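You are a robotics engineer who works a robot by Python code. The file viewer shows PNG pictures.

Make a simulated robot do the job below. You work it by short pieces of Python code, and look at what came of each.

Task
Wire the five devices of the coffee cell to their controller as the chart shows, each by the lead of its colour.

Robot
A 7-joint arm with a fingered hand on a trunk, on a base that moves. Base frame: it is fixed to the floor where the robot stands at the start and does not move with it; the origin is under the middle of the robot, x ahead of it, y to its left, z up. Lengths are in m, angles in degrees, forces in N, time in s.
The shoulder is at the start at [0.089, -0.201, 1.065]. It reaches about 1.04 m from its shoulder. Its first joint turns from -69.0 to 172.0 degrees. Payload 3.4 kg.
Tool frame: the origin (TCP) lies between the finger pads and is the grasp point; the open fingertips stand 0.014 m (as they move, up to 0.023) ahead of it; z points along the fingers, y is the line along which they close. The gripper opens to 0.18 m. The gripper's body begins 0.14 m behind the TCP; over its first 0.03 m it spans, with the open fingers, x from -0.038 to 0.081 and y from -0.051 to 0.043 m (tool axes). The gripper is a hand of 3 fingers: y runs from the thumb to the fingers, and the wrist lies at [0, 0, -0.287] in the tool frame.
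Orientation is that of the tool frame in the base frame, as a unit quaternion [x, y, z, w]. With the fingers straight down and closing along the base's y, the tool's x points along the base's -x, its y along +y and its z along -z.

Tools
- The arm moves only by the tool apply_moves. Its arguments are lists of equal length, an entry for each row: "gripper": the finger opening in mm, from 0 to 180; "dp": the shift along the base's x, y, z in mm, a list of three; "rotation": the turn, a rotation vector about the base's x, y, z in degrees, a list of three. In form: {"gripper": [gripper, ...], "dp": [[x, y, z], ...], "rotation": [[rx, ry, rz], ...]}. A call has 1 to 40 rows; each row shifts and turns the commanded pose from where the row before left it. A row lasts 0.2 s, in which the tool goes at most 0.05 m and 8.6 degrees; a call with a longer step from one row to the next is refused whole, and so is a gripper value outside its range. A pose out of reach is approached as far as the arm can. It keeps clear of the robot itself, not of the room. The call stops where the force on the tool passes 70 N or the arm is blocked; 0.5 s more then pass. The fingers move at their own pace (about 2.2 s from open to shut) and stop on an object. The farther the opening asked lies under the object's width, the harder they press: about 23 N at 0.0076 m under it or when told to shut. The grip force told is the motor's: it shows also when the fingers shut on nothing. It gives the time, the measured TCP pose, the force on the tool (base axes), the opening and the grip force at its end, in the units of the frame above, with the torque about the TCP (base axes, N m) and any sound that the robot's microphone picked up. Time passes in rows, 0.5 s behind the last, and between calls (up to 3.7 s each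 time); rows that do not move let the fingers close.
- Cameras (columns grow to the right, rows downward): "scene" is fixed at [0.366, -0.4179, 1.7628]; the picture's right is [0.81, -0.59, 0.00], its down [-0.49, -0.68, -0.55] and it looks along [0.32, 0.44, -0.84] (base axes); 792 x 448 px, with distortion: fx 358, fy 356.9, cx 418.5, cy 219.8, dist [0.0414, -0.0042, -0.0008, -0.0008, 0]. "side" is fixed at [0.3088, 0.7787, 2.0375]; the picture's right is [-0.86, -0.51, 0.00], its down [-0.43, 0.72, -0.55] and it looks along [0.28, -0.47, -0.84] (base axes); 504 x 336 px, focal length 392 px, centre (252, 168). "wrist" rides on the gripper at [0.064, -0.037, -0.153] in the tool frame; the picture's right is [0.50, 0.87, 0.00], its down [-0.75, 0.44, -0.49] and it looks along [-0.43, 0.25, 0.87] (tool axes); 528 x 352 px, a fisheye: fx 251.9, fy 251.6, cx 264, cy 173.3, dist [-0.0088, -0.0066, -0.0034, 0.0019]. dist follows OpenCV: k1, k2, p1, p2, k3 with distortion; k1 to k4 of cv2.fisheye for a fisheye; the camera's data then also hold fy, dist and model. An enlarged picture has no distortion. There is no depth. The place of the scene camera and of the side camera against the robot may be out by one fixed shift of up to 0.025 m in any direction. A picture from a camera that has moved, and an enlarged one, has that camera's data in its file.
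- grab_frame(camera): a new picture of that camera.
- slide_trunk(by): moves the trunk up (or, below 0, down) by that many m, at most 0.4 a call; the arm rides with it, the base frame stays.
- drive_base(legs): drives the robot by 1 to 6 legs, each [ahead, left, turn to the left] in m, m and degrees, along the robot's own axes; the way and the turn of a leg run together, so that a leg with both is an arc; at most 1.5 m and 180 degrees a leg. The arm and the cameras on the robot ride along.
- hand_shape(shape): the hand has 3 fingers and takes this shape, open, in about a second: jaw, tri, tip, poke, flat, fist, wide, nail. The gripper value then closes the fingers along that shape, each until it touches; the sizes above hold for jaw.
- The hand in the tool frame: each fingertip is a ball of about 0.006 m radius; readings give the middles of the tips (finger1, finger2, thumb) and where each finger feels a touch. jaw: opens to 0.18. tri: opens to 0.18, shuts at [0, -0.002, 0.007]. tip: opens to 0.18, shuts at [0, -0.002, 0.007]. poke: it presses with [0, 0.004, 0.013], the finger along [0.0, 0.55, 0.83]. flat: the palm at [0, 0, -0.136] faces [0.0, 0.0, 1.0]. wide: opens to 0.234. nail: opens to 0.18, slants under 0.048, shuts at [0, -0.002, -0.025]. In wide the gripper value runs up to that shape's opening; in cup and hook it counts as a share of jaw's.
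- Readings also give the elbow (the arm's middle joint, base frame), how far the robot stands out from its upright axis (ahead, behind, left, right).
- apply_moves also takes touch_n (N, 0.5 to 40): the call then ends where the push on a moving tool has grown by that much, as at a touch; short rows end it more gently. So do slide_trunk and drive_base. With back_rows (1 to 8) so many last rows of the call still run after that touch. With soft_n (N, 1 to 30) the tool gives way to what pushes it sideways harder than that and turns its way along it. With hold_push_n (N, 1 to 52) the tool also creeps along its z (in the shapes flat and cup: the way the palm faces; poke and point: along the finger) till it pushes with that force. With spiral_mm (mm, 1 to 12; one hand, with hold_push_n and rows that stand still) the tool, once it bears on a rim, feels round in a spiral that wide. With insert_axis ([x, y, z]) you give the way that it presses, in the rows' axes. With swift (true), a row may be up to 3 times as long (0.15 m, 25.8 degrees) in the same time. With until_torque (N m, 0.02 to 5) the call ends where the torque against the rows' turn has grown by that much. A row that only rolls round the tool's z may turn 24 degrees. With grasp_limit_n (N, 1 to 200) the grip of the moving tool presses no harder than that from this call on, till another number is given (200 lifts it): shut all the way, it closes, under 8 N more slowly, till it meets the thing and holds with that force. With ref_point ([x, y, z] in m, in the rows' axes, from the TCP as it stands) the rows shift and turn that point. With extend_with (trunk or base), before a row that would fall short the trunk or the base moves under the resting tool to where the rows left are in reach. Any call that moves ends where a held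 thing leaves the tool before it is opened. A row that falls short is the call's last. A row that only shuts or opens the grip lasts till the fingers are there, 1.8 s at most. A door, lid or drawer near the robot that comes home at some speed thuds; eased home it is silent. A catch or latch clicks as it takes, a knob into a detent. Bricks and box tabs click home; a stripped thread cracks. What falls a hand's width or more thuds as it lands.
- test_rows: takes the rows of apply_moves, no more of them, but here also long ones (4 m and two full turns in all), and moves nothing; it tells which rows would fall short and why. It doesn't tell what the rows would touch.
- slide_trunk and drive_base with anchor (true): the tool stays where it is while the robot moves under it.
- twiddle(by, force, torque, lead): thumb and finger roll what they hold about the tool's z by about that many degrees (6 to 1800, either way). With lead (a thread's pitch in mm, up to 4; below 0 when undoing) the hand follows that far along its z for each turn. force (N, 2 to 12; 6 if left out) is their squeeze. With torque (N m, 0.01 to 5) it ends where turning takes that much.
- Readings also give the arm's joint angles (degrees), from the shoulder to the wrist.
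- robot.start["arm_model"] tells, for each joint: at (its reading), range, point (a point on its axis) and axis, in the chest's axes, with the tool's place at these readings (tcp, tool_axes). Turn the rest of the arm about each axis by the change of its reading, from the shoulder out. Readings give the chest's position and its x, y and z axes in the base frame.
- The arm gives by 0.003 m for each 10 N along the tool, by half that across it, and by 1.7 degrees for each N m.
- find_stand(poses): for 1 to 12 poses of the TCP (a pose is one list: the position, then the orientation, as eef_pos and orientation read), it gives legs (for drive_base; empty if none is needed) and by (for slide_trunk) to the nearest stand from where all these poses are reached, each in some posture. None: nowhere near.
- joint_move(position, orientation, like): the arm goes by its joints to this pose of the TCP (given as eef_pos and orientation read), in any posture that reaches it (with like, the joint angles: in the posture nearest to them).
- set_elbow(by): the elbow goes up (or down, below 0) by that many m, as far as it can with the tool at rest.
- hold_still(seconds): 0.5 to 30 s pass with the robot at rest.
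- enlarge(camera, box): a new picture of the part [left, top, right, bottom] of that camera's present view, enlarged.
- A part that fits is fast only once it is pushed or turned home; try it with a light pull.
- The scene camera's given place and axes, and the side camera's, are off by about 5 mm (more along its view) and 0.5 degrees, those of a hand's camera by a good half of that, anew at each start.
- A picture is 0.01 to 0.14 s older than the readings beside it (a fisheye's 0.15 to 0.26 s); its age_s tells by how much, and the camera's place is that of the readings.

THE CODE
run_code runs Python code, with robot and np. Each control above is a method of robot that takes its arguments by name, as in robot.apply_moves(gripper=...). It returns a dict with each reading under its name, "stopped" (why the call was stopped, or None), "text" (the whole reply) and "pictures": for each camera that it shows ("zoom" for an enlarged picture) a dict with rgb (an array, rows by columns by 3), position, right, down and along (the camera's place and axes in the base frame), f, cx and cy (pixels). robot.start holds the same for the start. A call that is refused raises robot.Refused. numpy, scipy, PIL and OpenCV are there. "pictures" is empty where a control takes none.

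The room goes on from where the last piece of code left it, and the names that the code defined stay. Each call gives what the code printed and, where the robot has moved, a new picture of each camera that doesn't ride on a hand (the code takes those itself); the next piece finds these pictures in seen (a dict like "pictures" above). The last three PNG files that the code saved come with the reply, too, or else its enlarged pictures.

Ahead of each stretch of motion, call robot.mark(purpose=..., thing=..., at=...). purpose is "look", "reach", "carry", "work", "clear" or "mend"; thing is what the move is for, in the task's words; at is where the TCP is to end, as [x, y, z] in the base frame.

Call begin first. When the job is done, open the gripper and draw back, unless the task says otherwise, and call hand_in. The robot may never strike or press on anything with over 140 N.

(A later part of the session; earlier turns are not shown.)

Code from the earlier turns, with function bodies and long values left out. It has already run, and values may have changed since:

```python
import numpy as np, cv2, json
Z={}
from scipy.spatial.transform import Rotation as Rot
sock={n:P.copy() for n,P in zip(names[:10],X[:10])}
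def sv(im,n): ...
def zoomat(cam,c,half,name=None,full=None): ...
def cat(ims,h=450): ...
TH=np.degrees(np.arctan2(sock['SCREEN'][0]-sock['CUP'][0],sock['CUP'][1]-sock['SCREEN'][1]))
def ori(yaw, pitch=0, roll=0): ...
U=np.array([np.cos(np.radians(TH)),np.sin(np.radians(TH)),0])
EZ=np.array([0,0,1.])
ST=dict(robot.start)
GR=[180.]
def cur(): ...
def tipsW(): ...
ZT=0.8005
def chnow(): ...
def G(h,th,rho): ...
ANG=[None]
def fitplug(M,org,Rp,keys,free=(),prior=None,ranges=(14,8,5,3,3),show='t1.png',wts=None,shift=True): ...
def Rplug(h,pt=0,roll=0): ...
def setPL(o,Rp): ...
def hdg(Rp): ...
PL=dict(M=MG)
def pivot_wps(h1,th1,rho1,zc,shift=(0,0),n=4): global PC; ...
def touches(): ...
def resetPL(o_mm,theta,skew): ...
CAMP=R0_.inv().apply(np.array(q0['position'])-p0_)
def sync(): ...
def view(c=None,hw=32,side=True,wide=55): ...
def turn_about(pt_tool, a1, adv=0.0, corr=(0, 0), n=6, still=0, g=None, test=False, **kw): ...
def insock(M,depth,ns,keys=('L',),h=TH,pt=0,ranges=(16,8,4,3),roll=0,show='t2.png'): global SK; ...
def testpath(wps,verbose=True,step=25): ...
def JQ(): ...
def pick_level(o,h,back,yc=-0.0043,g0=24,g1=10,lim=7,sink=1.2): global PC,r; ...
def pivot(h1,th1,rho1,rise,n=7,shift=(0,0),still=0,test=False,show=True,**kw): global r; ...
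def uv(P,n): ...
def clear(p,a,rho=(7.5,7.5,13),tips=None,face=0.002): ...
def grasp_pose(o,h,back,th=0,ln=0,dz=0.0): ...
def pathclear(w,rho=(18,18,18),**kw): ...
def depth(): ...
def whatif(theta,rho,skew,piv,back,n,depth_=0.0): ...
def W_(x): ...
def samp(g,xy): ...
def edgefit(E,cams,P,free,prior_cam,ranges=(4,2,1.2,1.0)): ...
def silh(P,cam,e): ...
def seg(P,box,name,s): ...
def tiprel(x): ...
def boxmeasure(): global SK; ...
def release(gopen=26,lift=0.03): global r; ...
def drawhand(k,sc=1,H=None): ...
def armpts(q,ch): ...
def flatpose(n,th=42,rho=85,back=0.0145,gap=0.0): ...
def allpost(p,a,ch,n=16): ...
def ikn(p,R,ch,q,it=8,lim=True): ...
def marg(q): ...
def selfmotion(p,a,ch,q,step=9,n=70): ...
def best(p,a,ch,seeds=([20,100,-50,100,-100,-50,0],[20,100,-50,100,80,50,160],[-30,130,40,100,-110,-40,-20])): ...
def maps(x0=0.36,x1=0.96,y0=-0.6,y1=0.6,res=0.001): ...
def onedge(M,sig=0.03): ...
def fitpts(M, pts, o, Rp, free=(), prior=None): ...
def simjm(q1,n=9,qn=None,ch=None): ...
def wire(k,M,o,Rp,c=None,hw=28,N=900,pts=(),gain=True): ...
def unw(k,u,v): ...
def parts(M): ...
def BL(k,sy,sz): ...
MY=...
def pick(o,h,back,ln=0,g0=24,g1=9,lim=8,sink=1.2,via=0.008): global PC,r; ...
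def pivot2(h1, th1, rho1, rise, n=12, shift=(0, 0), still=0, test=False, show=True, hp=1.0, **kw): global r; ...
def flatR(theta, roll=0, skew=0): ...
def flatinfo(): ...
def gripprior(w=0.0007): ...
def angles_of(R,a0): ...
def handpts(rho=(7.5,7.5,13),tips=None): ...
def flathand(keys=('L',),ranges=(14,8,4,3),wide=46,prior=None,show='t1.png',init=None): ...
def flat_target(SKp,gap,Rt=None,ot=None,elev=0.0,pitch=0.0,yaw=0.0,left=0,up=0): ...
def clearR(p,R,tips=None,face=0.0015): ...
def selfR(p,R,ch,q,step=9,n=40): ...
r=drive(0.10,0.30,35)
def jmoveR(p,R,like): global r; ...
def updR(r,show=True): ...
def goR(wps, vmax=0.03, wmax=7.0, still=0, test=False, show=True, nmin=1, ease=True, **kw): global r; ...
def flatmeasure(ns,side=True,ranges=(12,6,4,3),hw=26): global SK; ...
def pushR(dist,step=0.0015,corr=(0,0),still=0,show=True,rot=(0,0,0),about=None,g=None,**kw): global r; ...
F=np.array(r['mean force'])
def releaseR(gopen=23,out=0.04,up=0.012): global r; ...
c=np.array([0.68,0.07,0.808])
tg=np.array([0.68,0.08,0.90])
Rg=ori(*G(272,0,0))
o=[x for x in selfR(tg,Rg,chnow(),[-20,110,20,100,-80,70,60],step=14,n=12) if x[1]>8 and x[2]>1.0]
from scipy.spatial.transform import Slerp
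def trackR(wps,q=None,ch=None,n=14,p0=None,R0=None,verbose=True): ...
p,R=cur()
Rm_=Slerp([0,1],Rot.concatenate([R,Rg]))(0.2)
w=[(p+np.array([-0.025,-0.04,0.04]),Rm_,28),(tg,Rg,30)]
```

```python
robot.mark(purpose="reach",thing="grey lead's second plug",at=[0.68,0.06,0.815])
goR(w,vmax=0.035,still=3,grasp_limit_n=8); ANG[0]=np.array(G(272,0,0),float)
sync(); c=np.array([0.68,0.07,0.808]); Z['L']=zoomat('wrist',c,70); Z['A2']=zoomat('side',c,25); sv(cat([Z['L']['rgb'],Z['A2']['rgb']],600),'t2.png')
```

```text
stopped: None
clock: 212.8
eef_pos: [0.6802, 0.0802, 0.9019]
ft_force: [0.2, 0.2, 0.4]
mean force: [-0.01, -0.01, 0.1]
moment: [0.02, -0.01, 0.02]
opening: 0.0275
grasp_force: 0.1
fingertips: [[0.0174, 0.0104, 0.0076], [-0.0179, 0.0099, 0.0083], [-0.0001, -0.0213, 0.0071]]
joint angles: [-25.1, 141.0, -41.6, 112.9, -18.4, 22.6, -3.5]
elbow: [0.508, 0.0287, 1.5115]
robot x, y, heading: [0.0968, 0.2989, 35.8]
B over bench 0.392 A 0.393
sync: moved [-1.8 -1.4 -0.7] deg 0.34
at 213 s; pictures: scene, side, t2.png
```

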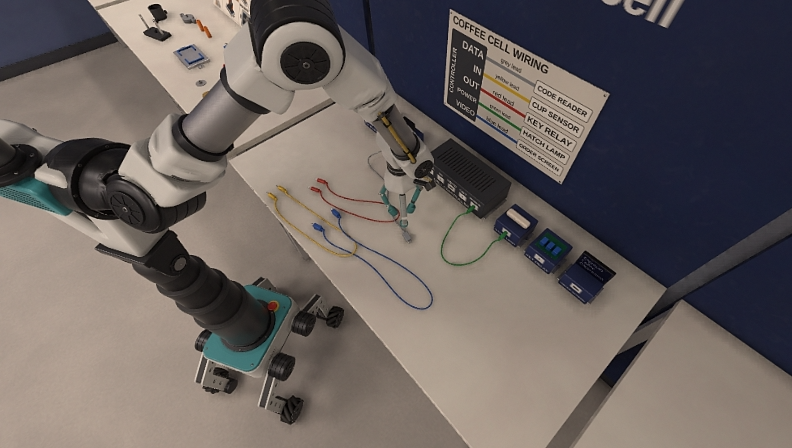

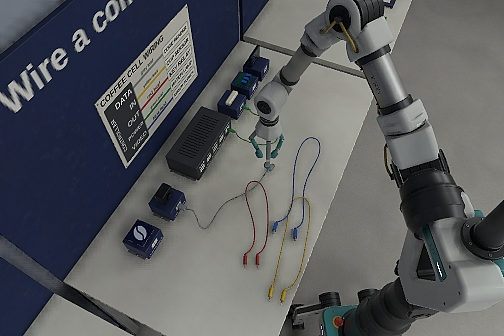

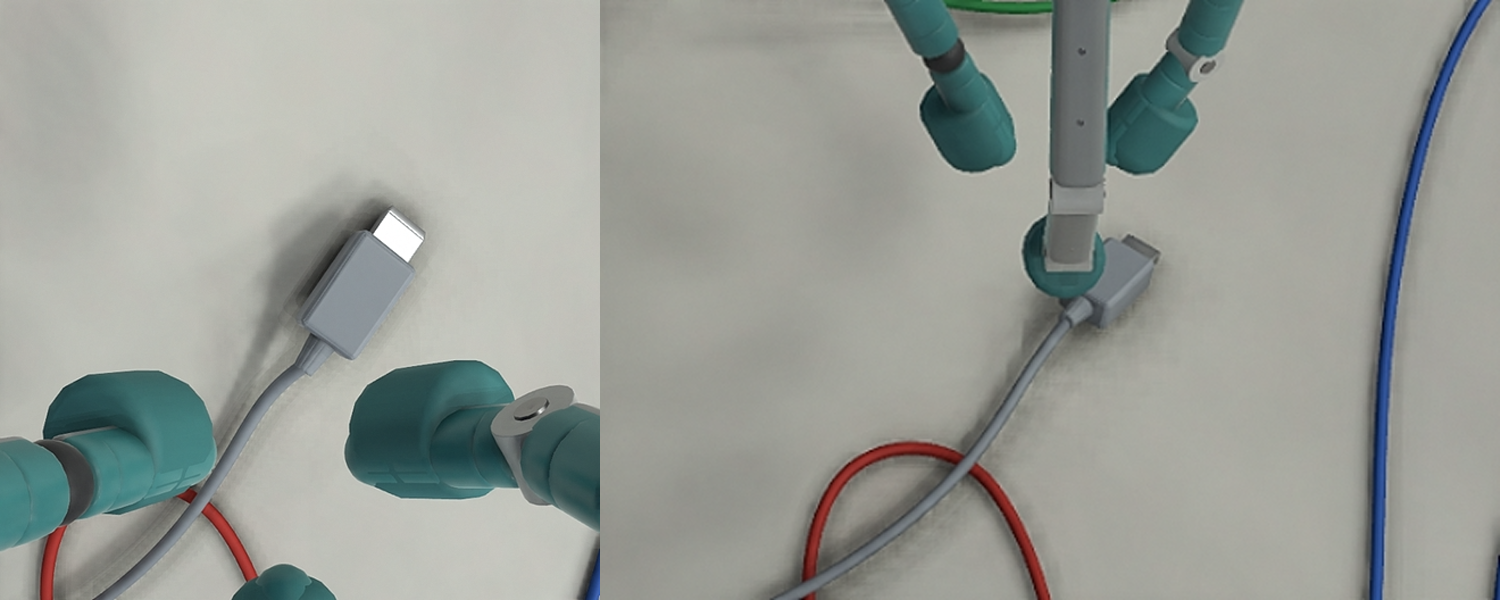

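```python
s_=600/528
pts=[('L',365/s_,230/s_,(0,1,1)),('L',414/s_,267/s_,(0,-1,1)),('L',352/s_,359/s_,(-1,-1,1)),('L',302/s_,322/s_,(-1,1,1)),('L',391/s_,209/s_,BL(2,1,1)),('L',425/s_,233/s_,BL(2,-1,1))]
lowp=lambda o_,Rx,Mx:[(min((o_+Rx.apply(P))[:,2].min() for P in parts(Mx))-ZT)/0.0004]
o2,R2,_=fitpts(MY,pts,np.array([0.675,0.04,0.807]),Rplug(270,-5,0),prior=lowp)
Z['L']=zoomat('wrist',o2-R2.apply([0.012,0,0]),40); Z['A1']=zoomat('scene',o2-R2.apply([0.012,0,0]),14)
o2,R2,_=fitplug(MY,o2,R2,['L','A2','A1'],prior=lowp,ranges=(8,4,3),shift=True); setPL(o2,R2)
```

```text
res 2.9 {}
front [0.6709 0.0417 0.8001] heading 264.2 pitch -17.9 width axis rise 5.7 pts [136, 25, 72] med res 0.44 offs mm [[1.5, -3.5], [1.5, -2.8]] {}
tool: front [ 37.2229   8.2368 100.9316] theta 17.9 skew 7.4 | tips behind front [46.9 80.  67.6] tips above axis [82.7 71.2 77.8]
at 213 s; pictures: t1.png
```

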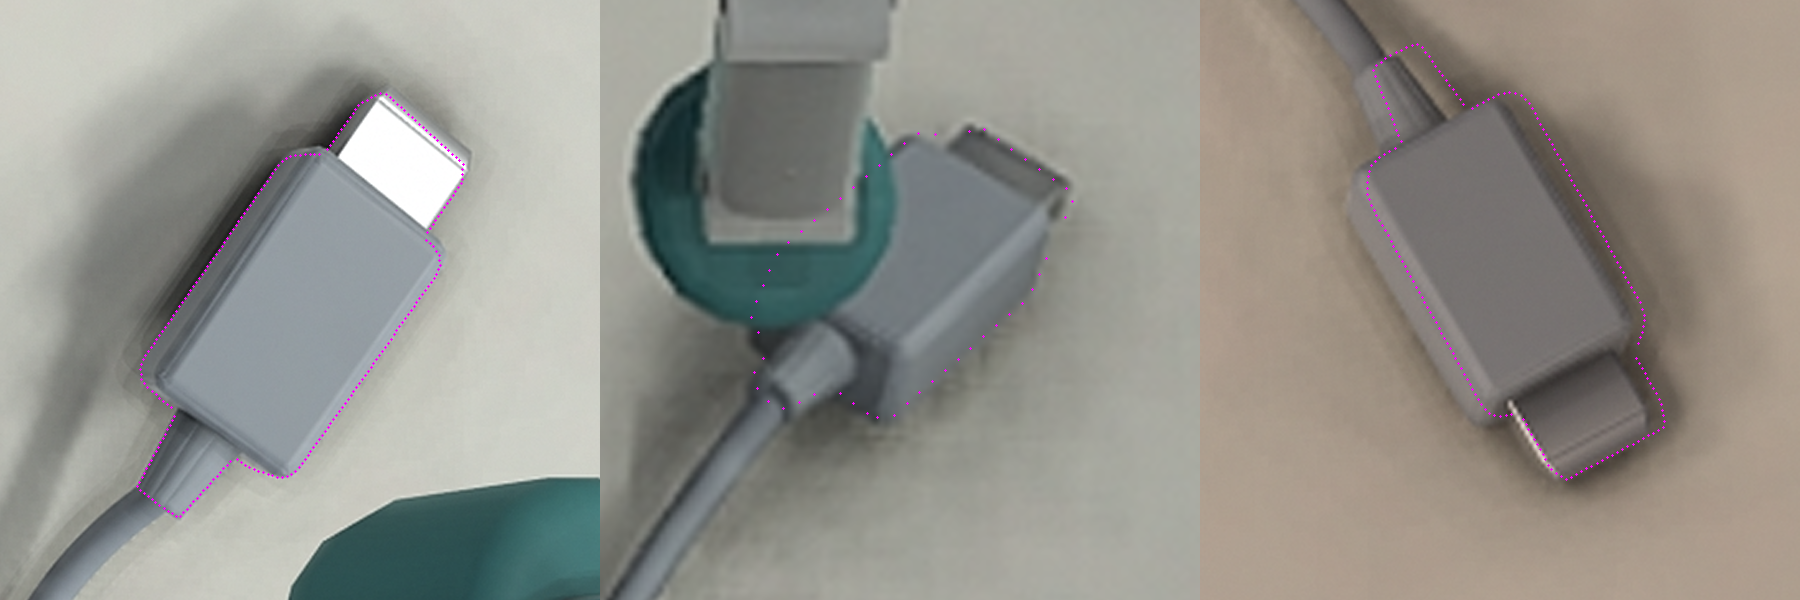

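```python
lowp=lambda o_,Rx,Mx:[(min((o_+Rx.apply(P))[:,2].min() for P in parts(Mx))-ZT)/0.002]*12
M2=dict(MY,W=16.5); o2=np.array([0.6725,0.043,0.8065]); R2=Rplug(265,-10,0)
for it in range(2):
    o2,R2,M2=fitplug(M2,o2,R2,['L','A2','A1'],prior=lowp,ranges=(16,8,4,3) if it==0 else (4,3),shift=True,free=('W','w','T','L'))
setPL(o2,R2)
```

```text
front [0.6723 0.0421 0.8071] heading 265.3 pitch -12.8 width axis rise 10.1 pts [113, 29, 109] med res 0.19 offs mm [[0.4, -0.1], [-0.7, 1.0]] {'W': np.float64(17.21), 'w': np.float64(11.22), 'T': np.float64(12.36), 'L': np.float64(27.17)}
front [0.6725 0.0421 0.8075] heading 266.1 pitch -10.3 width axis rise 12.7 pts [119, 27, 85] med res 0.27 offs mm [[0.0, -0.1], [-0.1, 0.0]] {'W': np.float64(16.92), 'w': np.float64(11.59), 'T': np.float64(12.63), 'L': np.float64(26.87)}
tool: front [36.8318  6.7339 93.5196] theta 10.2 skew 5.8 | tips behind front [33.7 68.2 54.2] tips above axis [81.2 74.2 78.6]
at 213 s; pictures: t1.png
```

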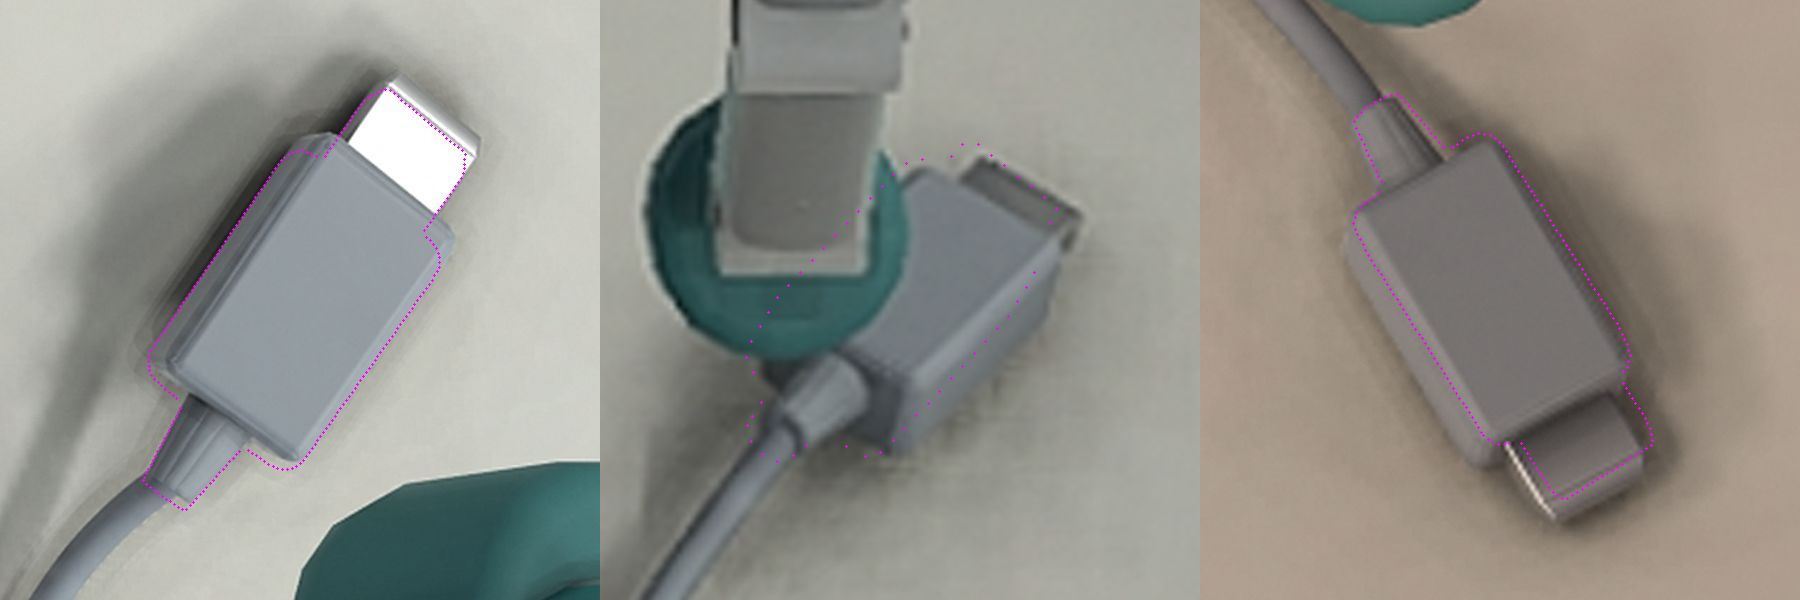

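```python
sv(np.hstack([wire(k,None,o2,R2,N=800,c=o2-R2.apply([0.013,0,0])) for k in ('L','A1')]),'t1.png')
```

```text
at 213 s; pictures: t1.png
```

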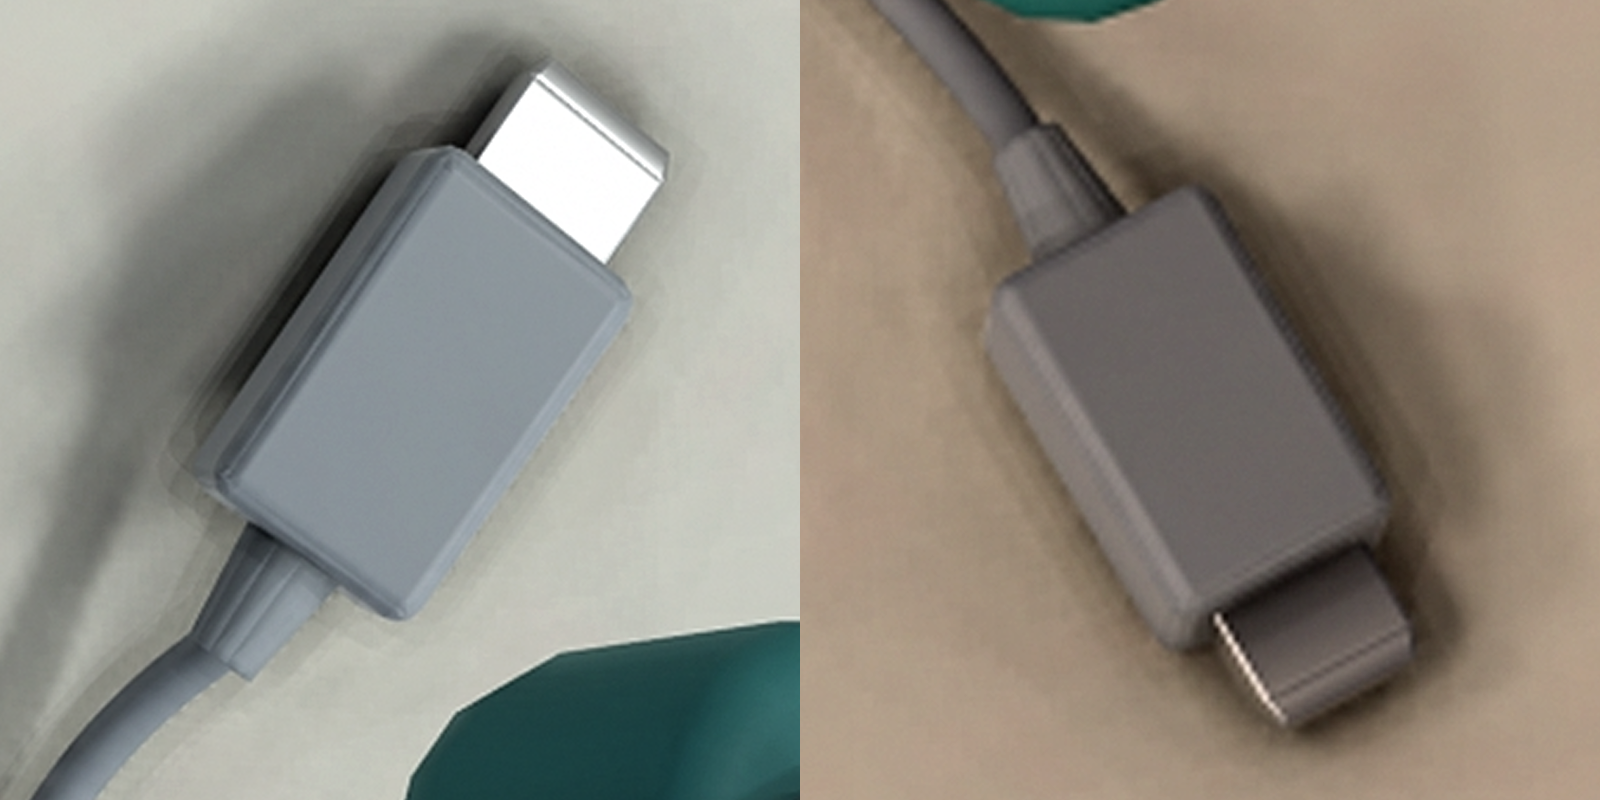

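```python
def TF(fx,sy,sz=1): return lambda M:np.array([-M['rr'] if fx==0 else -M['L']+M['rr'],sy*(M['W']/2-M['rr']),sz*M['T']/2])
pts=[(*unw('L',455,173),TF(0,1)),(*unw('L',617,297),TF(0,-1)),(*unw('L',398,600),TF(1,-1)),(*unw('L',236,478),TF(1,1)),(*unw('L',533,78),BL(1,1,1)),(*unw('L',663,180),BL(1,-1,1)),(*unw('L',220,655),lambda M:np.array([-M['L']-M['lb'],0,0])),
     (*unw('A1',570,495),TF(0,1)),(*unw('A1',383,595),TF(0,-1)),(*unw('A1',215,292),TF(1,-1)),(*unw('A1',397,197),TF(1,1)),(*unw('A1',608,620),BL(1,1,1)),(*unw('A1',470,700),BL(1,-1,1)),(*unw('A1',415,616),BL(0,-1,1))]
lp1=lambda o_,Rx,Mx:[(min((o_+Rx.apply(P))[:,2].min() for P in parts(Mx))-ZT)/0.0007]
o2,R2,M2=fitpts(dict(MY,rr=1.5),pts,np.array([0.6725,0.042,0.8065]),Rplug(265,-8,0),free=('W','w','rr','L','lp'),prior=lp1)
o2,R2,M2=fitplug(M2,o2,R2,['L','A1'],prior=lowp,ranges=(5,3,3),shift=True,free=('W','w','T','L','rr'))
setPL(o2,R2)
```

```text
res 1.3 {'W': 17.56, 'w': 11.65, 'rr': 1.65, 'L': 28.06, 'lp': 8.59}
front [0.6723 0.0411 0.8066] heading 265.5 pitch -13.3 width axis rise -2.7 pts [141, 118] med res 0.28 offs mm [[-0.7, 1.0]] {'W': np.float64(17.68), 'w': np.float64(11.8), 'T': np.float64(12.08), 'L': np.float64(27.03), 'rr': np.float64(0.58)}
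tool: front [37.8145  6.9175 94.4976] theta 13.2 skew 6.4 | tips behind front [39.1 73.1 59.6] tips above axis [80.  71.2 76.5]
at 213 s; pictures: t1.png
```

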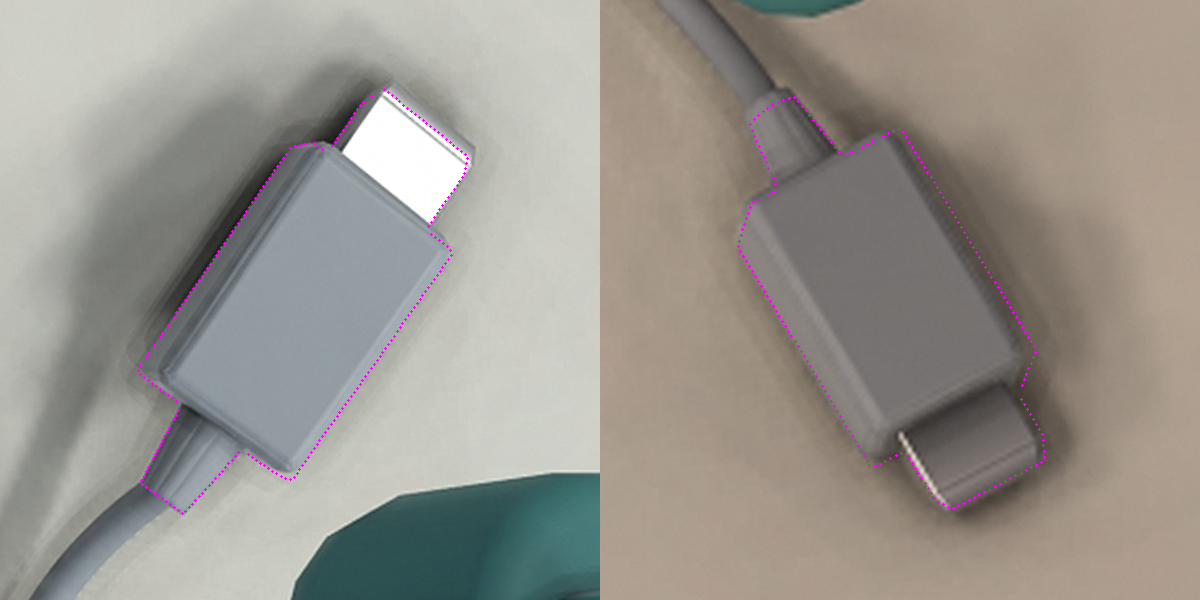

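```python
MY.update(W=17.9,rr=1.8,w=12.1); PL['M']=MY
def wideR(theta,sig): return Rot.from_euler('z',-sig,degrees=True)*Rot.from_euler('y',-theta,degrees=True)*Rot.from_euler('x',180,degrees=True)
def wide_pose(o,Rp,theta,sig,cen=(-0.0244,-0.002,-0.0018)):
    R=Rp*wideR(theta,sig).inv(); return o+Rp.apply(cen)-R.apply([0,0,0.007]),R
def tipsat(rho): return np.array([[rho*np.cos(np.radians(a)),rho*np.sin(np.radians(a)),7] for a in (30,150,-90)])/1000
R2f=Rplug(265.5,-13.3,0); tg,Rg=wide_pose(o2,R2f,22,15)
for rho in (20,15.3): T_=tg+Rg.apply(tipsat(rho)); print(rho,(R2f.inv().apply(T_-o2)*1000).round(1).tolist(),((T_[:,2]-ZT)*1000).round(1))
tD,RD=wide_pose(sock['DATA']+0.002*U,Rplug(TH),22,15); T3=tipsat(15.3); T3[1]*=[0.55,0.55,1]; print(clearR(tD,RD,tips=T3,face=0.002),'camera',uv(tD+RD.apply(CAMP),'DATA'))
q=trackR([(tg+[0,0,0.03],Rg),(tg,Rg),(tg+[0.02,0.02,0.05],Rg),(tD-0.05*U,RD),(tD,RD)])
```

```text
20 [[-11.3, -16.1, 3.5], [-42.3, -7.2, -9.0], [-19.6, 17.3, 0.1]] [12.1  7.  10.7]
15.3 [[-14.4, -12.8, 2.3], [-38.1, -6.0, -7.3], [-20.7, 12.8, -0.3]] [11.6  7.7 10.5]
{'CTRL': (-1.7, 0), 'table': 34.7, 'palm': 156.5, 'wrist': 186.1} camera [-15.7  17.6 173.3]
[-42. 148. -38. 113.  -8.  14.  15.] margin -1 B 0.341 elbow 1.47 err 0.0001 [0.56 0.11 1.47]
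[-47. 146. -35. 111.  -7.  11.  15.] margin -1 B 0.311 elbow 1.45 err 0.0000 [0.57 0.11 1.45]
[-42. 151. -36. 111.  -6.  18.  16.] margin -4 B 0.314 elbow 1.45 err 0.0000 [0.55 0.13 1.48]
[-48. 147. -20. 101. -52.   0. -32.] margin -7 B 0.328 elbow 1.45 err 0.0000 [0.58 0.12 1.45]
[-50. 140. -13.  91. -52.  10. -38.] margin 1 B 0.326 elbow 1.42 err 0.0001 [0.59 0.09 1.42]
at 213 s; pictures: none, as the robot has not moved
```

```python
tp=tg+[0,0,0.028]
o=[x for x in selfR(tp,Rg,chnow(),[-30,130,-20,112,-60,30,30],step=14,n=12) if x[1]>8 and x[2]>1.1]
o.sort(key=lambda x:np.abs(x[0]-JQ()).sum())
for x in o[:10]:
    print(x[0].round(0),round(x[1]),round(x[2],2),'->',trackR([(tg,Rg),(tg+[0.02,0.02,0.05],Rg),(tD-0.05*U,RD),(tD,RD)],q=x[0],p0=tp,R0=Rg,verbose=False).round(0))
```

```text
[-38. 138. -30. 106. -43.  23.  45.] 9 1.46 -> [-50. 132.  -3.  89. -73.  19. -24.]
[-33. 129. -24. 104. -61.  33.  59.] 18 1.44 -> [-50. 129.   1.  89. -79.  23. -22.]
[-30. 124. -21. 103. -69.  40.  63.] 23 1.42 -> [-51. 127.   4.  89. -82.  26. -21.]
[-26. 117. -18. 103. -77.  47.  67.] 30 1.4 -> [-51. 124.   8.  89. -86.  29. -20.]
[-21. 110. -16. 103. -84.  55.  68.] 37 1.36 -> [-52. 121.  13.  89. -89.  32. -20.]
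[-15. 103. -16. 103. -90.  63.  69.] 41 1.33 -> [-54. 118.  17.  89. -92.  36. -20.]
[ -6.  98. -20. 103. -94.  68.  69.] 41 1.3 -> [  23.   68.  -23.   91. -124.   74.  -35.]
[  4.  95. -27. 103. -96.  72.  68.] 41 1.29 -> [  26.   70.  -27.   90. -123.   72.  -34.]
[ 14.  94. -36. 103. -97.  73.  68.] 41 1.28 -> [  31.   72.  -34.   90. -121.   70.  -33.]
[ 24.  93. -45. 103. -98.  74.  68.] 41 1.27 -> [  37.   74.  -42.   90. -118.   68.  -31.]
at 213 s; pictures: none, as the robot has not moved
```

```python
for x in o[2:5]: print(x[0].round(0)); simjm(x[0],n=7)
```

```text
[-30. 124. -21. 103. -69.  40.  63.]
   [0.675 0.081 0.906] z-axis [ 0.  0. -1.] elbow [0.51 0.03 1.51] A [0.68 0.08 1.19] B [0.67 0.01 1.19] lowest 0.892
   [0.663 0.089 0.894] z-axis [-0.04 -0.   -1.  ] elbow [0.52 0.02 1.5 ] A [0.67 0.09 1.18] B [0.68 0.02 1.18] lowest 0.879
   [0.655 0.092 0.882] z-axis [-0.06 -0.02 -1.  ] elbow [0.52 0.   1.48] A [0.67 0.1  1.17] B [0.69 0.03 1.17] lowest 0.868
   [0.651 0.091 0.872] z-axis [-0.08 -0.04 -1.  ] elbow [ 0.53 -0.01  1.47] A [0.67 0.1  1.16] B [0.7  0.04 1.16] lowest 0.857
   [0.653 0.085 0.862] z-axis [-0.07 -0.07 -0.99] elbow [ 0.53 -0.02  1.45] A [0.67 0.11 1.15] B [0.71 0.05 1.15] lowest 0.848
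   [0.66  0.077 0.853] z-axis [-0.05 -0.11 -0.99] elbow [ 0.53 -0.03  1.44] A [0.67 0.11 1.14] B [0.71 0.06 1.14] lowest 0.839
   [0.672 0.066 0.845] z-axis [-0.01 -0.15 -0.99] elbow [ 0.53 -0.04  1.42] A [0.68 0.11 1.13] B [0.72 0.06 1.14] lowest 0.83
[-26. 117. -18. 103. -77.  47.  67.]
   [0.675 0.081 0.906] z-axis [ 0.  0. -1.] elbow [0.51 0.03 1.51] A [0.68 0.08 1.19] B [0.67 0.01 1.19] lowest 0.892
   [0.657 0.094 0.893] z-axis [-0.06  0.01 -1.  ] elbow [0.51 0.01 1.49] A [0.67 0.09 1.18] B [0.68 0.02 1.18] lowest 0.878
   [0.645 0.099 0.881] z-axis [-0.09  0.   -1.  ] elbow [ 0.52 -0.01  1.47] A [0.67 0.1  1.17] B [0.69 0.03 1.17] lowest 0.866
   [0.64  0.097 0.871] z-axis [-0.11 -0.02 -0.99] elbow [ 0.52 -0.03  1.46] A [0.67 0.1  1.16] B [0.7  0.04 1.15] lowest 0.856
   [0.643 0.091 0.862] z-axis [-0.1  -0.06 -0.99] elbow [ 0.52 -0.04  1.44] A [0.67 0.11 1.15] B [0.71 0.05 1.15] lowest 0.846
   [0.654 0.08  0.853] z-axis [-0.07 -0.1  -0.99] elbow [ 0.52 -0.06  1.42] A [0.67 0.11 1.14] B [0.72 0.06 1.14] lowest 0.838
   [0.672 0.066 0.845] z-axis [-0.01 -0.15 -0.99] elbow [ 0.52 -0.07  1.4 ] A [0.68 0.11 1.13] B [0.72 0.07 1.14] lowest 0.83
[-21. 110. -16. 103. -84.  55.  68.]
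   [0.675 0.081 0.906] z-axis [ 0.  0. -1.] elbow [0.51 0.03 1.51] A [0.68 0.08 1.19] B [0.67 0.01 1.19] lowest 0.892
   [0.651 0.098 0.892] z-axis [-0.07  0.03 -1.  ] elbow [0.51 0.   1.49] A [0.67 0.09 1.18] B [0.68 0.02 1.18] lowest 0.877
   [0.635 0.105 0.881] z-axis [-0.12  0.02 -0.99] elbow [ 0.52 -0.02  1.47] A [0.67 0.1  1.17] B [0.69 0.03 1.16] lowest 0.866
   [0.629 0.103 0.871] z-axis [-0.14 -0.   -0.99] elbow [ 0.52 -0.05  1.44] A [0.67 0.1  1.16] B [0.7  0.05 1.15] lowest 0.856
   [0.633 0.095 0.862] z-axis [-0.13 -0.04 -0.99] elbow [ 0.52 -0.07  1.42] A [0.67 0.11 1.15] B [0.71 0.05 1.14] lowest 0.846
   [0.648 0.083 0.853] z-axis [-0.08 -0.09 -0.99] elbow [ 0.51 -0.08  1.39] A [0.67 0.11 1.14] B [0.72 0.06 1.14] lowest 0.838
   [0.672 0.066 0.845] z-axis [-0.01 -0.15 -0.99] elbow [ 0.51 -0.1   1.36] A [0.68 0.11 1.13] B [0.73 0.07 1.14] lowest 0.83
at 213 s; pictures: none, as the robot has not moved
```

```python
robot.mark(purpose="reach",thing="grey lead's second plug",at=tg.tolist())
jmoveR(tp,Rg,o[3][0])
r=robot.hold_still(seconds=0.5); updR(r,False); sync()
Z['L']=zoomat('wrist',o2-R2.apply([0.012,0,0]),46); Z['A1']=zoomat('scene',o2-R2.apply([0.012,0,0]),14)
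sv(np.hstack([wire('L',MY,o2,R2f,N=800),wire('L',None,o2,R2f,N=800)]),'t1.png')
```

```text
stopped: None
clock: 214.9
eef_pos: [0.6732, 0.066, 0.8444]
ft_force: [-0.4, 0.5, -0.6]
moment: [0.02, 0.02, -0.02]
opening: 0.0275
grasp_force: 0.1
fingertips: [[0.0174, 0.0104, 0.0076], [-0.0179, 0.0099, 0.0083], [-0.0001, -0.0213, 0.0071]]
joint angles: [-25.5, 117.8, -18.5, 104.1, -77.2, 47.2, 67.8]
elbow: [0.5198, -0.0668, 1.4016]
robot x, y, heading: [0.0967, 0.2989, 35.8]
B over bench 0.339 A 0.332
B over bench 0.339 A 0.332
sync: moved [-1.4  0.6  0.2] deg 0.14
at 215 s; pictures: scene, side, t1.png
```

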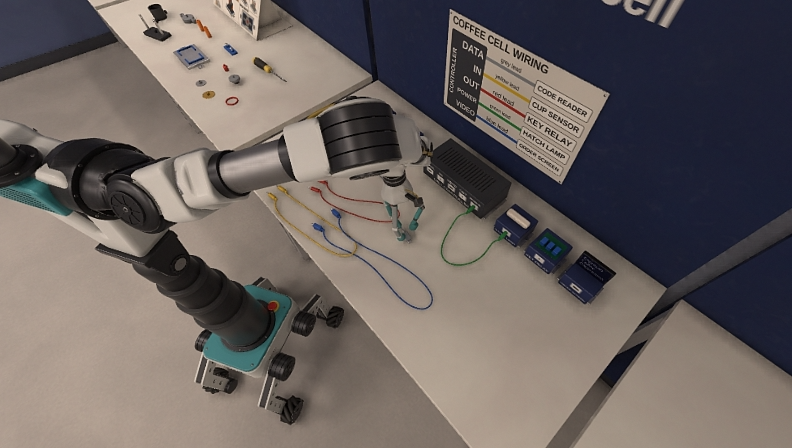

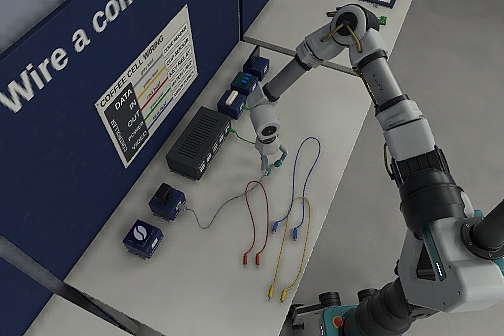

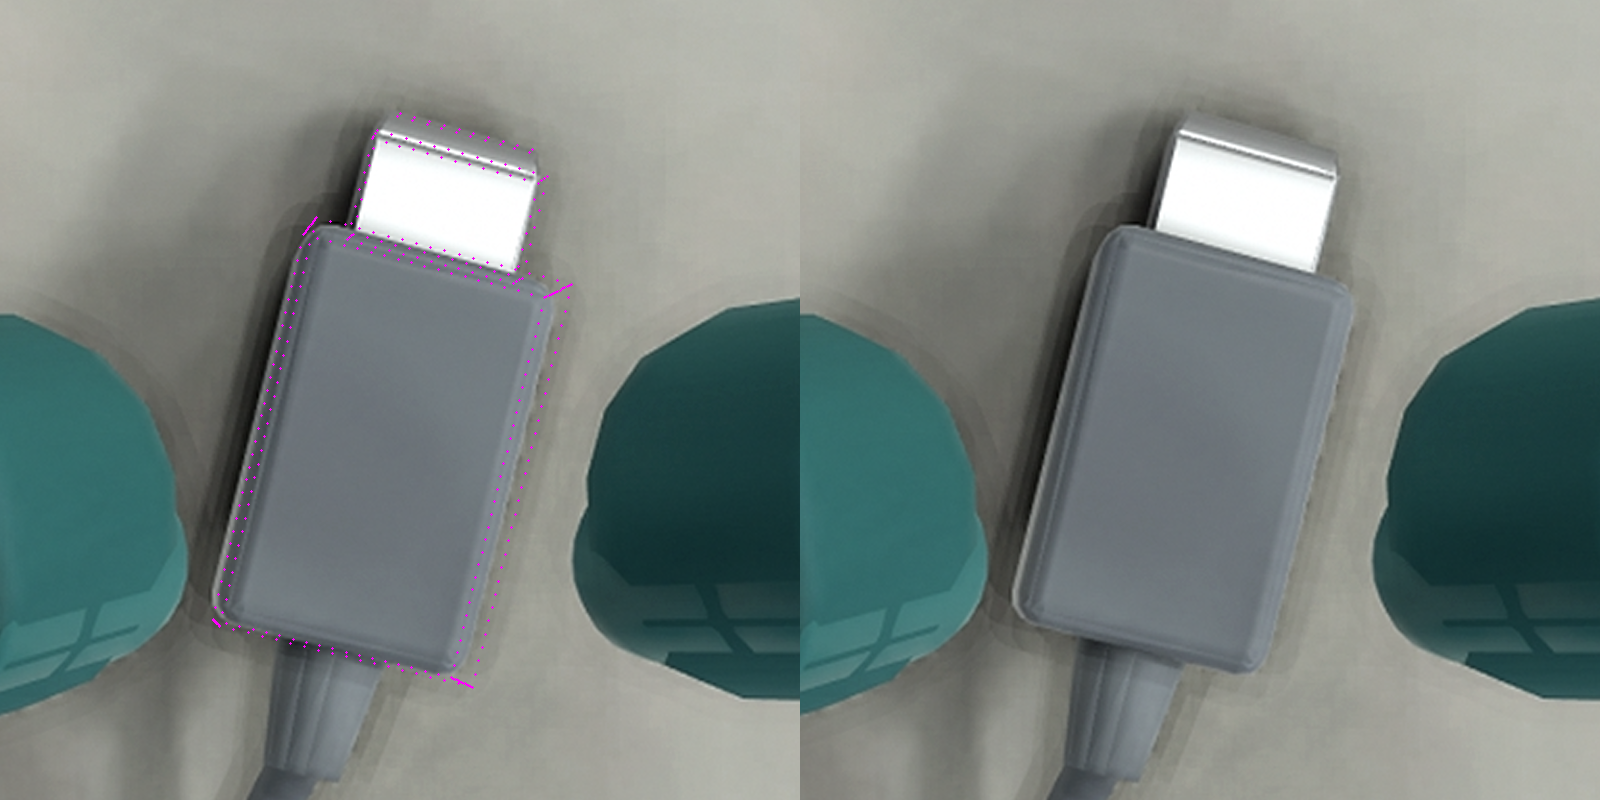

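```python
pts=[(*unw('L',326,247),TF(0,1)),(*unw('L',531,300),TF(0,-1)),(*unw('L',443,652),TF(1,-1)),(*unw('L',244,607),TF(1,1)),(*unw('L',379,132),BL(1,1,1)),(*unw('L',536,176),BL(1,-1,1)),(*unw('L',390,113),BL(2,1,1)),(*unw('L',535,153),BL(2,-1,1)),(*unw('L',302,772),lambda M:np.array([-M['L']-M['lb'],0,0]))]
o2,R2,M2=fitpts(dict(MY,W=16.3,rr=1.5),pts,o2,R2f,free=('W','w','cw'),prior=lambda o_,Rx,Mx:lp1(o_,Rx,Mx)+[Rx.apply([0,1,0])[2]/0.05,(Rx.apply([1,0,0])[2]+0.22)/0.05])
o2,R2,M2=fitplug(M2,o2,R2,['L'],prior=lowp,ranges=(5,3,3),free=('W',))
setPL(o2,R2); print(M2)
```

```text
res 0.9 {'W': 17.15, 'w': 11.35, 'cw': 0.47}
front [0.6726 0.0412 0.806 ] heading 264.8 pitch -13.3 width axis rise 0.1 pts [160] med res 0.31 offs mm [] {'W': np.float64(17.95)}
tool: front [17.5898 -7.8105 42.1453] theta 23.0 skew -13.2 | tips behind front [17.4 48.7 26.1] tips above axis [31.7 17.3 25.4]
{'L': 28.1, 'lb': 8.8, 'lp': 8.8, 'W': np.float64(17.95), 'T': 12.05, 'w': 11.35, 't': 4.15, 'ch': 1.3, 'rb0': 3.8, 'rb1': 2.7, 'cl': 1.83, 'cw': 0.47, 'rr': 1.5}
at 215 s; pictures: t1.png
```

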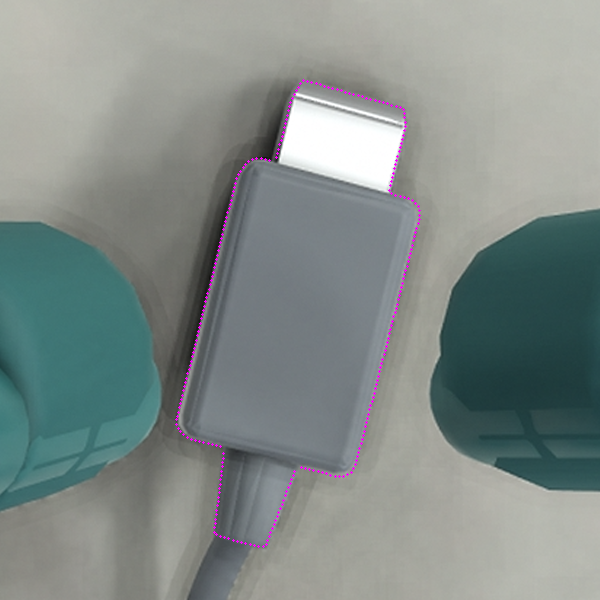

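```python
MY.update(W=17.6,w=11.5,cw=0.5,rr=1.6); PL['M']=MY
CAMP=np.array([0.0644,-0.0366,-0.1525]); sync()
R2f=Rplug(264.8,-13.3,0); tg,Rg=wide_pose(o2,R2f,22,15); print(tg-cur()[0])
goR([(tg+[0,0,0.012],Rg,28),(tg,Rg,28)],vmax=0.006,touch_n=2.5,still=1)
sync(); o2,R2,_=fitplug(MY,o2,R2,['L'],prior=lowp,ranges=(5,3),show=None) if False else (o2,R2,None)
Z['L']=zoomat('wrist',o2-R2.apply([0.012,0,0]),50); o2,R2,_=fitplug(MY,o2,R2,['L'],prior=lowp,ranges=(16,8,4,3)); setPL(o2,R2)
def wideinfo():
    Rt=PL['R']; n=Rt.apply([0,1,0]); sig=np.degrees(np.arctan2(-n[0],-n[1])); d=Rt.apply([1,0,0]); print('theta %.1f sigma %.1f roll %.1f'%(np.degrees(np.arcsin(d[2])),sig,np.degrees(np.arcsin(-n[2]))),'tips in plug frame',(Rt.inv().apply(np.array(ST['fingertips'])-PL['o'])*1000).round(1).tolist())
wideinfo(); print((tipsW()[:,2]-ZT)*1000)
```

```text
sync: moved [ 0.9 -0.2  0.4] deg 0.00
[ 0.0003 -0.0001 -0.0283]
stopped: None
clock: 217.5
eef_pos: [0.6728, 0.0666, 0.8175]
ft_force: [-0.1, -0.2, 0.8]
moment: [0.0, 0.02, 0.0]
opening: 0.0267
grasp_force: 0.1
fingertips: [[0.0174, 0.0104, 0.0076], [-0.0172, 0.0099, 0.0065], [-0.0001, -0.0197, 0.0072]]
touch: [-, [-0.0193, 0.0062, 0.0156], -]
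joint angles: [-31.3, 116.0, -15.1, 102.4, -79.2, 45.0, 69.5]
elbow: [0.5294, -0.0662, 1.3813]
robot x, y, heading: [0.0968, 0.2989, 35.8]
B over bench 0.311 A 0.305
sync: moved [-0.3 -0.6  0.1] deg 0.21
front [0.6726 0.0413 0.8058] heading 262.6 pitch -29.0 width axis rise -1.3 pts [144] med res 0.51 offs mm [] {}
tool: front [21.2918 -7.9507 15.2713] theta 38.2 skew -9.8 | tips behind front [10.8 38.2 19.5] tips above axis [  3.6 -16.9  -6.9]
theta 37.5 sigma 13.5 roll -1.5 tips in plug frame [[-10.8, -17.1, 0.8], [-38.2, -8.6, -18.6], [-19.5, 16.2, -4.3]]
[11.6583  7.8216 10.6972]
at 218 s; pictures: scene, side, t1.png
```

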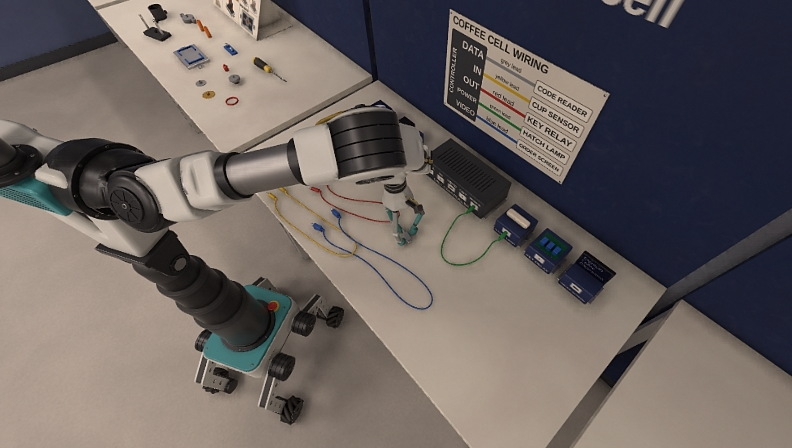

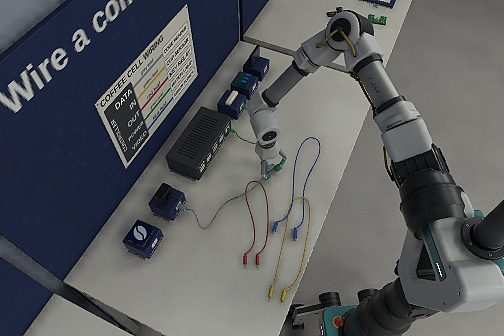

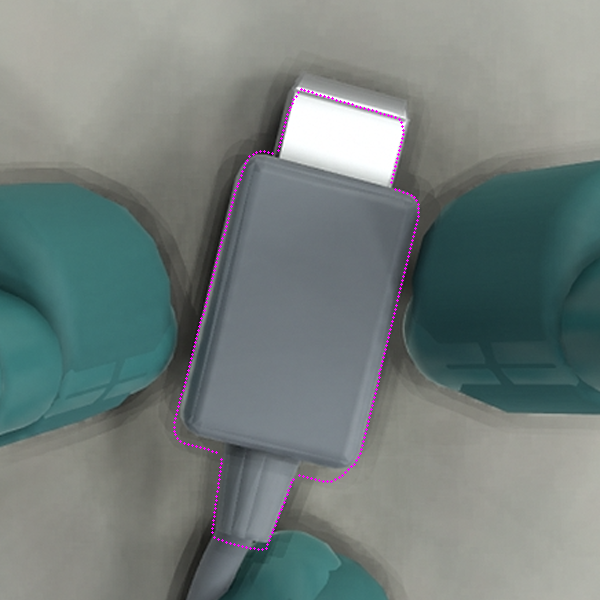

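```python
r=robot.apply_moves(gripper=[23,18,13,10,10,10,10],dp=[[0,0,0]]*7,rotation=[[0,0,0]]*7,grasp_limit_n=8); GR[0]=10; updR(r)
sync(); o2=np.array([0.6726,0.0412,0.806]); R2=R2f
Z['L']=zoomat('wrist',o2-R2.apply([0.012,0,0]),46); Z['A1']=zoomat('scene',o2-R2.apply([0.012,0,0]),14); Z['A2']=zoomat('side',o2-R2.apply([0.012,0,0]),16)
sv(np.hstack([wire('L',None,o2,R2f,N=800),wire('A1',None,o2,R2f,N=800)]),'t1.png'); sv(wire('A2',None,o2,R2f,N=600),'t2.png')
```

```text
stopped: None
clock: 219.3
eef_pos: [0.6728, 0.0664, 0.8173]
ft_force: [0.4, 0.3, 0.8]
mean force: [0.07, 0.12, 0.51]
moment: [-0.05, -0.05, -0.01]
opening: 0.0187
grasp_force: 5.9
fingertips: [[0.0099, 0.0093, 0.0067], [-0.0083, 0.006, 0.0058], [-0.0004, -0.0161, 0.0069]]
touch: [[0.0072, 0.005, 0.0075], [-0.0053, 0.0041, 0.0052], [0.0017, -0.0124, 0.0068]]
joint angles: [-31.4, 116.1, -15.0, 102.4, -79.2, 45.0, 69.5]
elbow: [0.5294, -0.0662, 1.3813]
robot x, y, heading: [0.0967, 0.2989, 35.8]
B over bench 0.311 A 0.305
sync: moved [-0.3 -0.7  0.1] deg 0.25
at 220 s; pictures: scene, side, t1.png, t2.png
```

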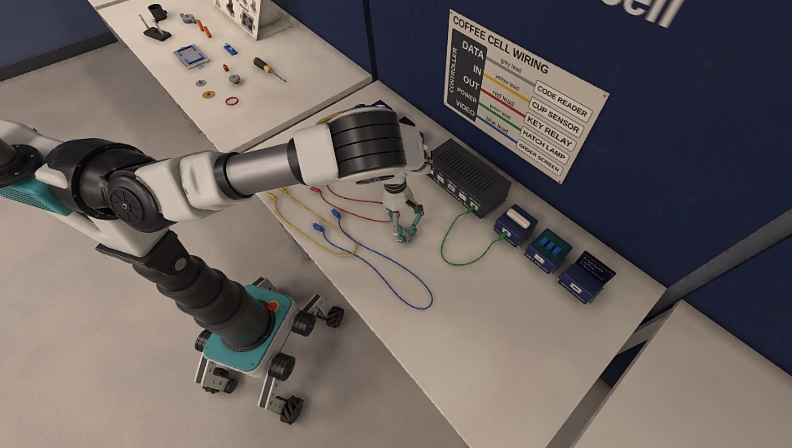

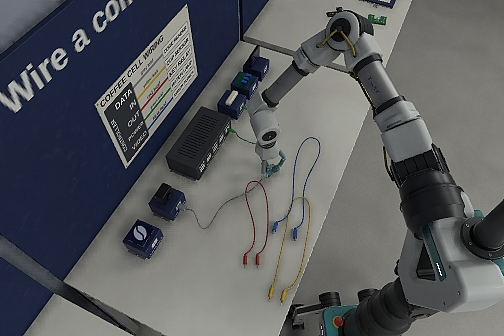

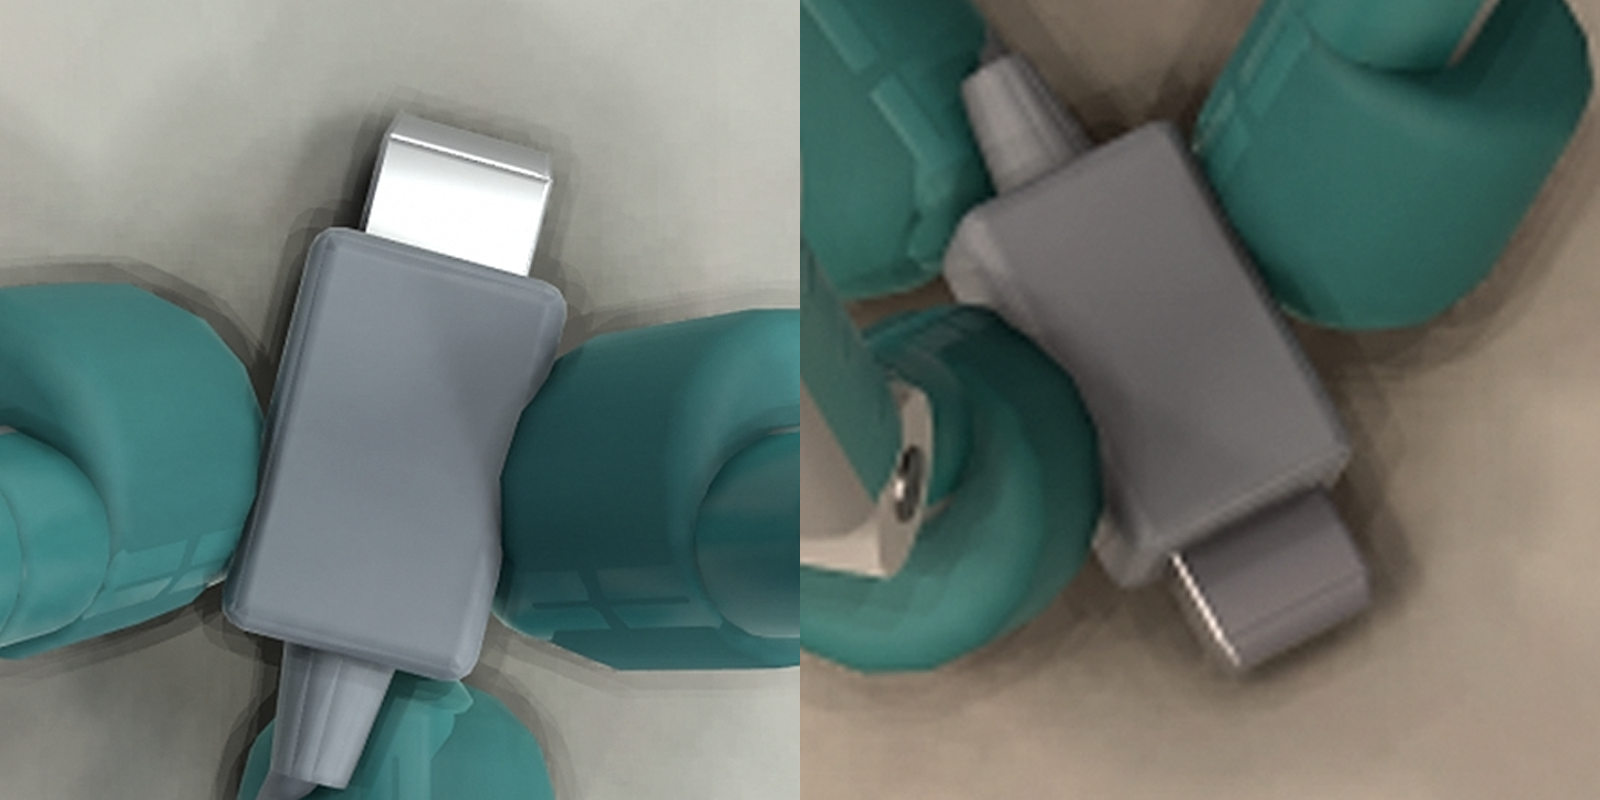

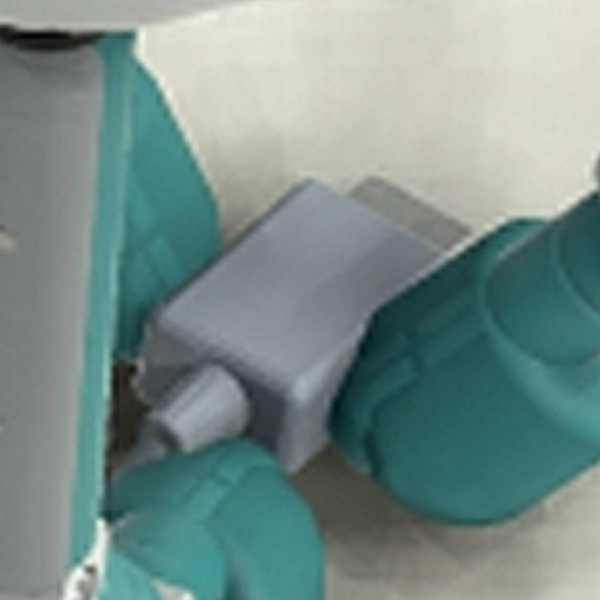

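```python
names=['goR','pushR','releaseR','jmoveR','updR','wideR','wide_pose','clearR','flatmeasure','flathand','wideinfo','flatinfo','setPL','resetPL','inhand','insock','locate','measure','rel','sync','fitplug','fitpts','seeplug','wire','view','Rplug','depth']
print(PL)
w=robot.grab_frame(camera='wrist')['pictures']['wrist']; sv(cv2.resize(w['rgb'],None,fx=2,fy=2,interpolation=cv2.INTER_CUBIC),'t2.png')
p,R=cur(); PL['R']=wideR(22,15); PL['o']=np.array([21.5,-7,16])/1000
o=p+R.apply(PL['o']); Rp=R*PL['R']; Z['L']=zoomat('wrist',o-Rp.apply([0.012,0,0]),55)
sv(wire('L',MY,o,Rp,hw=34),'t1.png')
```

```text
{'M': {'L': 28.1, 'lb': 8.8, 'lp': 8.8, 'W': 17.6, 'T': 12.05, 'w': 11.5, 't': 4.15, 'ch': 1.3, 'rb0': 3.8, 'rb1': 2.7, 'cl': 1.83, 'cw': 0.5, 'rr': 1.6}, 'o': array([ 0.0213, -0.008 ,  0.0153]), 'R': Rotation.from_matrix(array([[ 0.7745, -0.2337,  0.5878],
                            [-0.1699, -0.972 , -0.1626],
                            [ 0.6093,  0.0261, -0.7925]])), 'd': array([ 0.7745, -0.1699,  0.6093]), 'tip': array([ 0.0281, -0.0094,  0.0206])}
at 224 s; pictures: t2.png, t1.png
```

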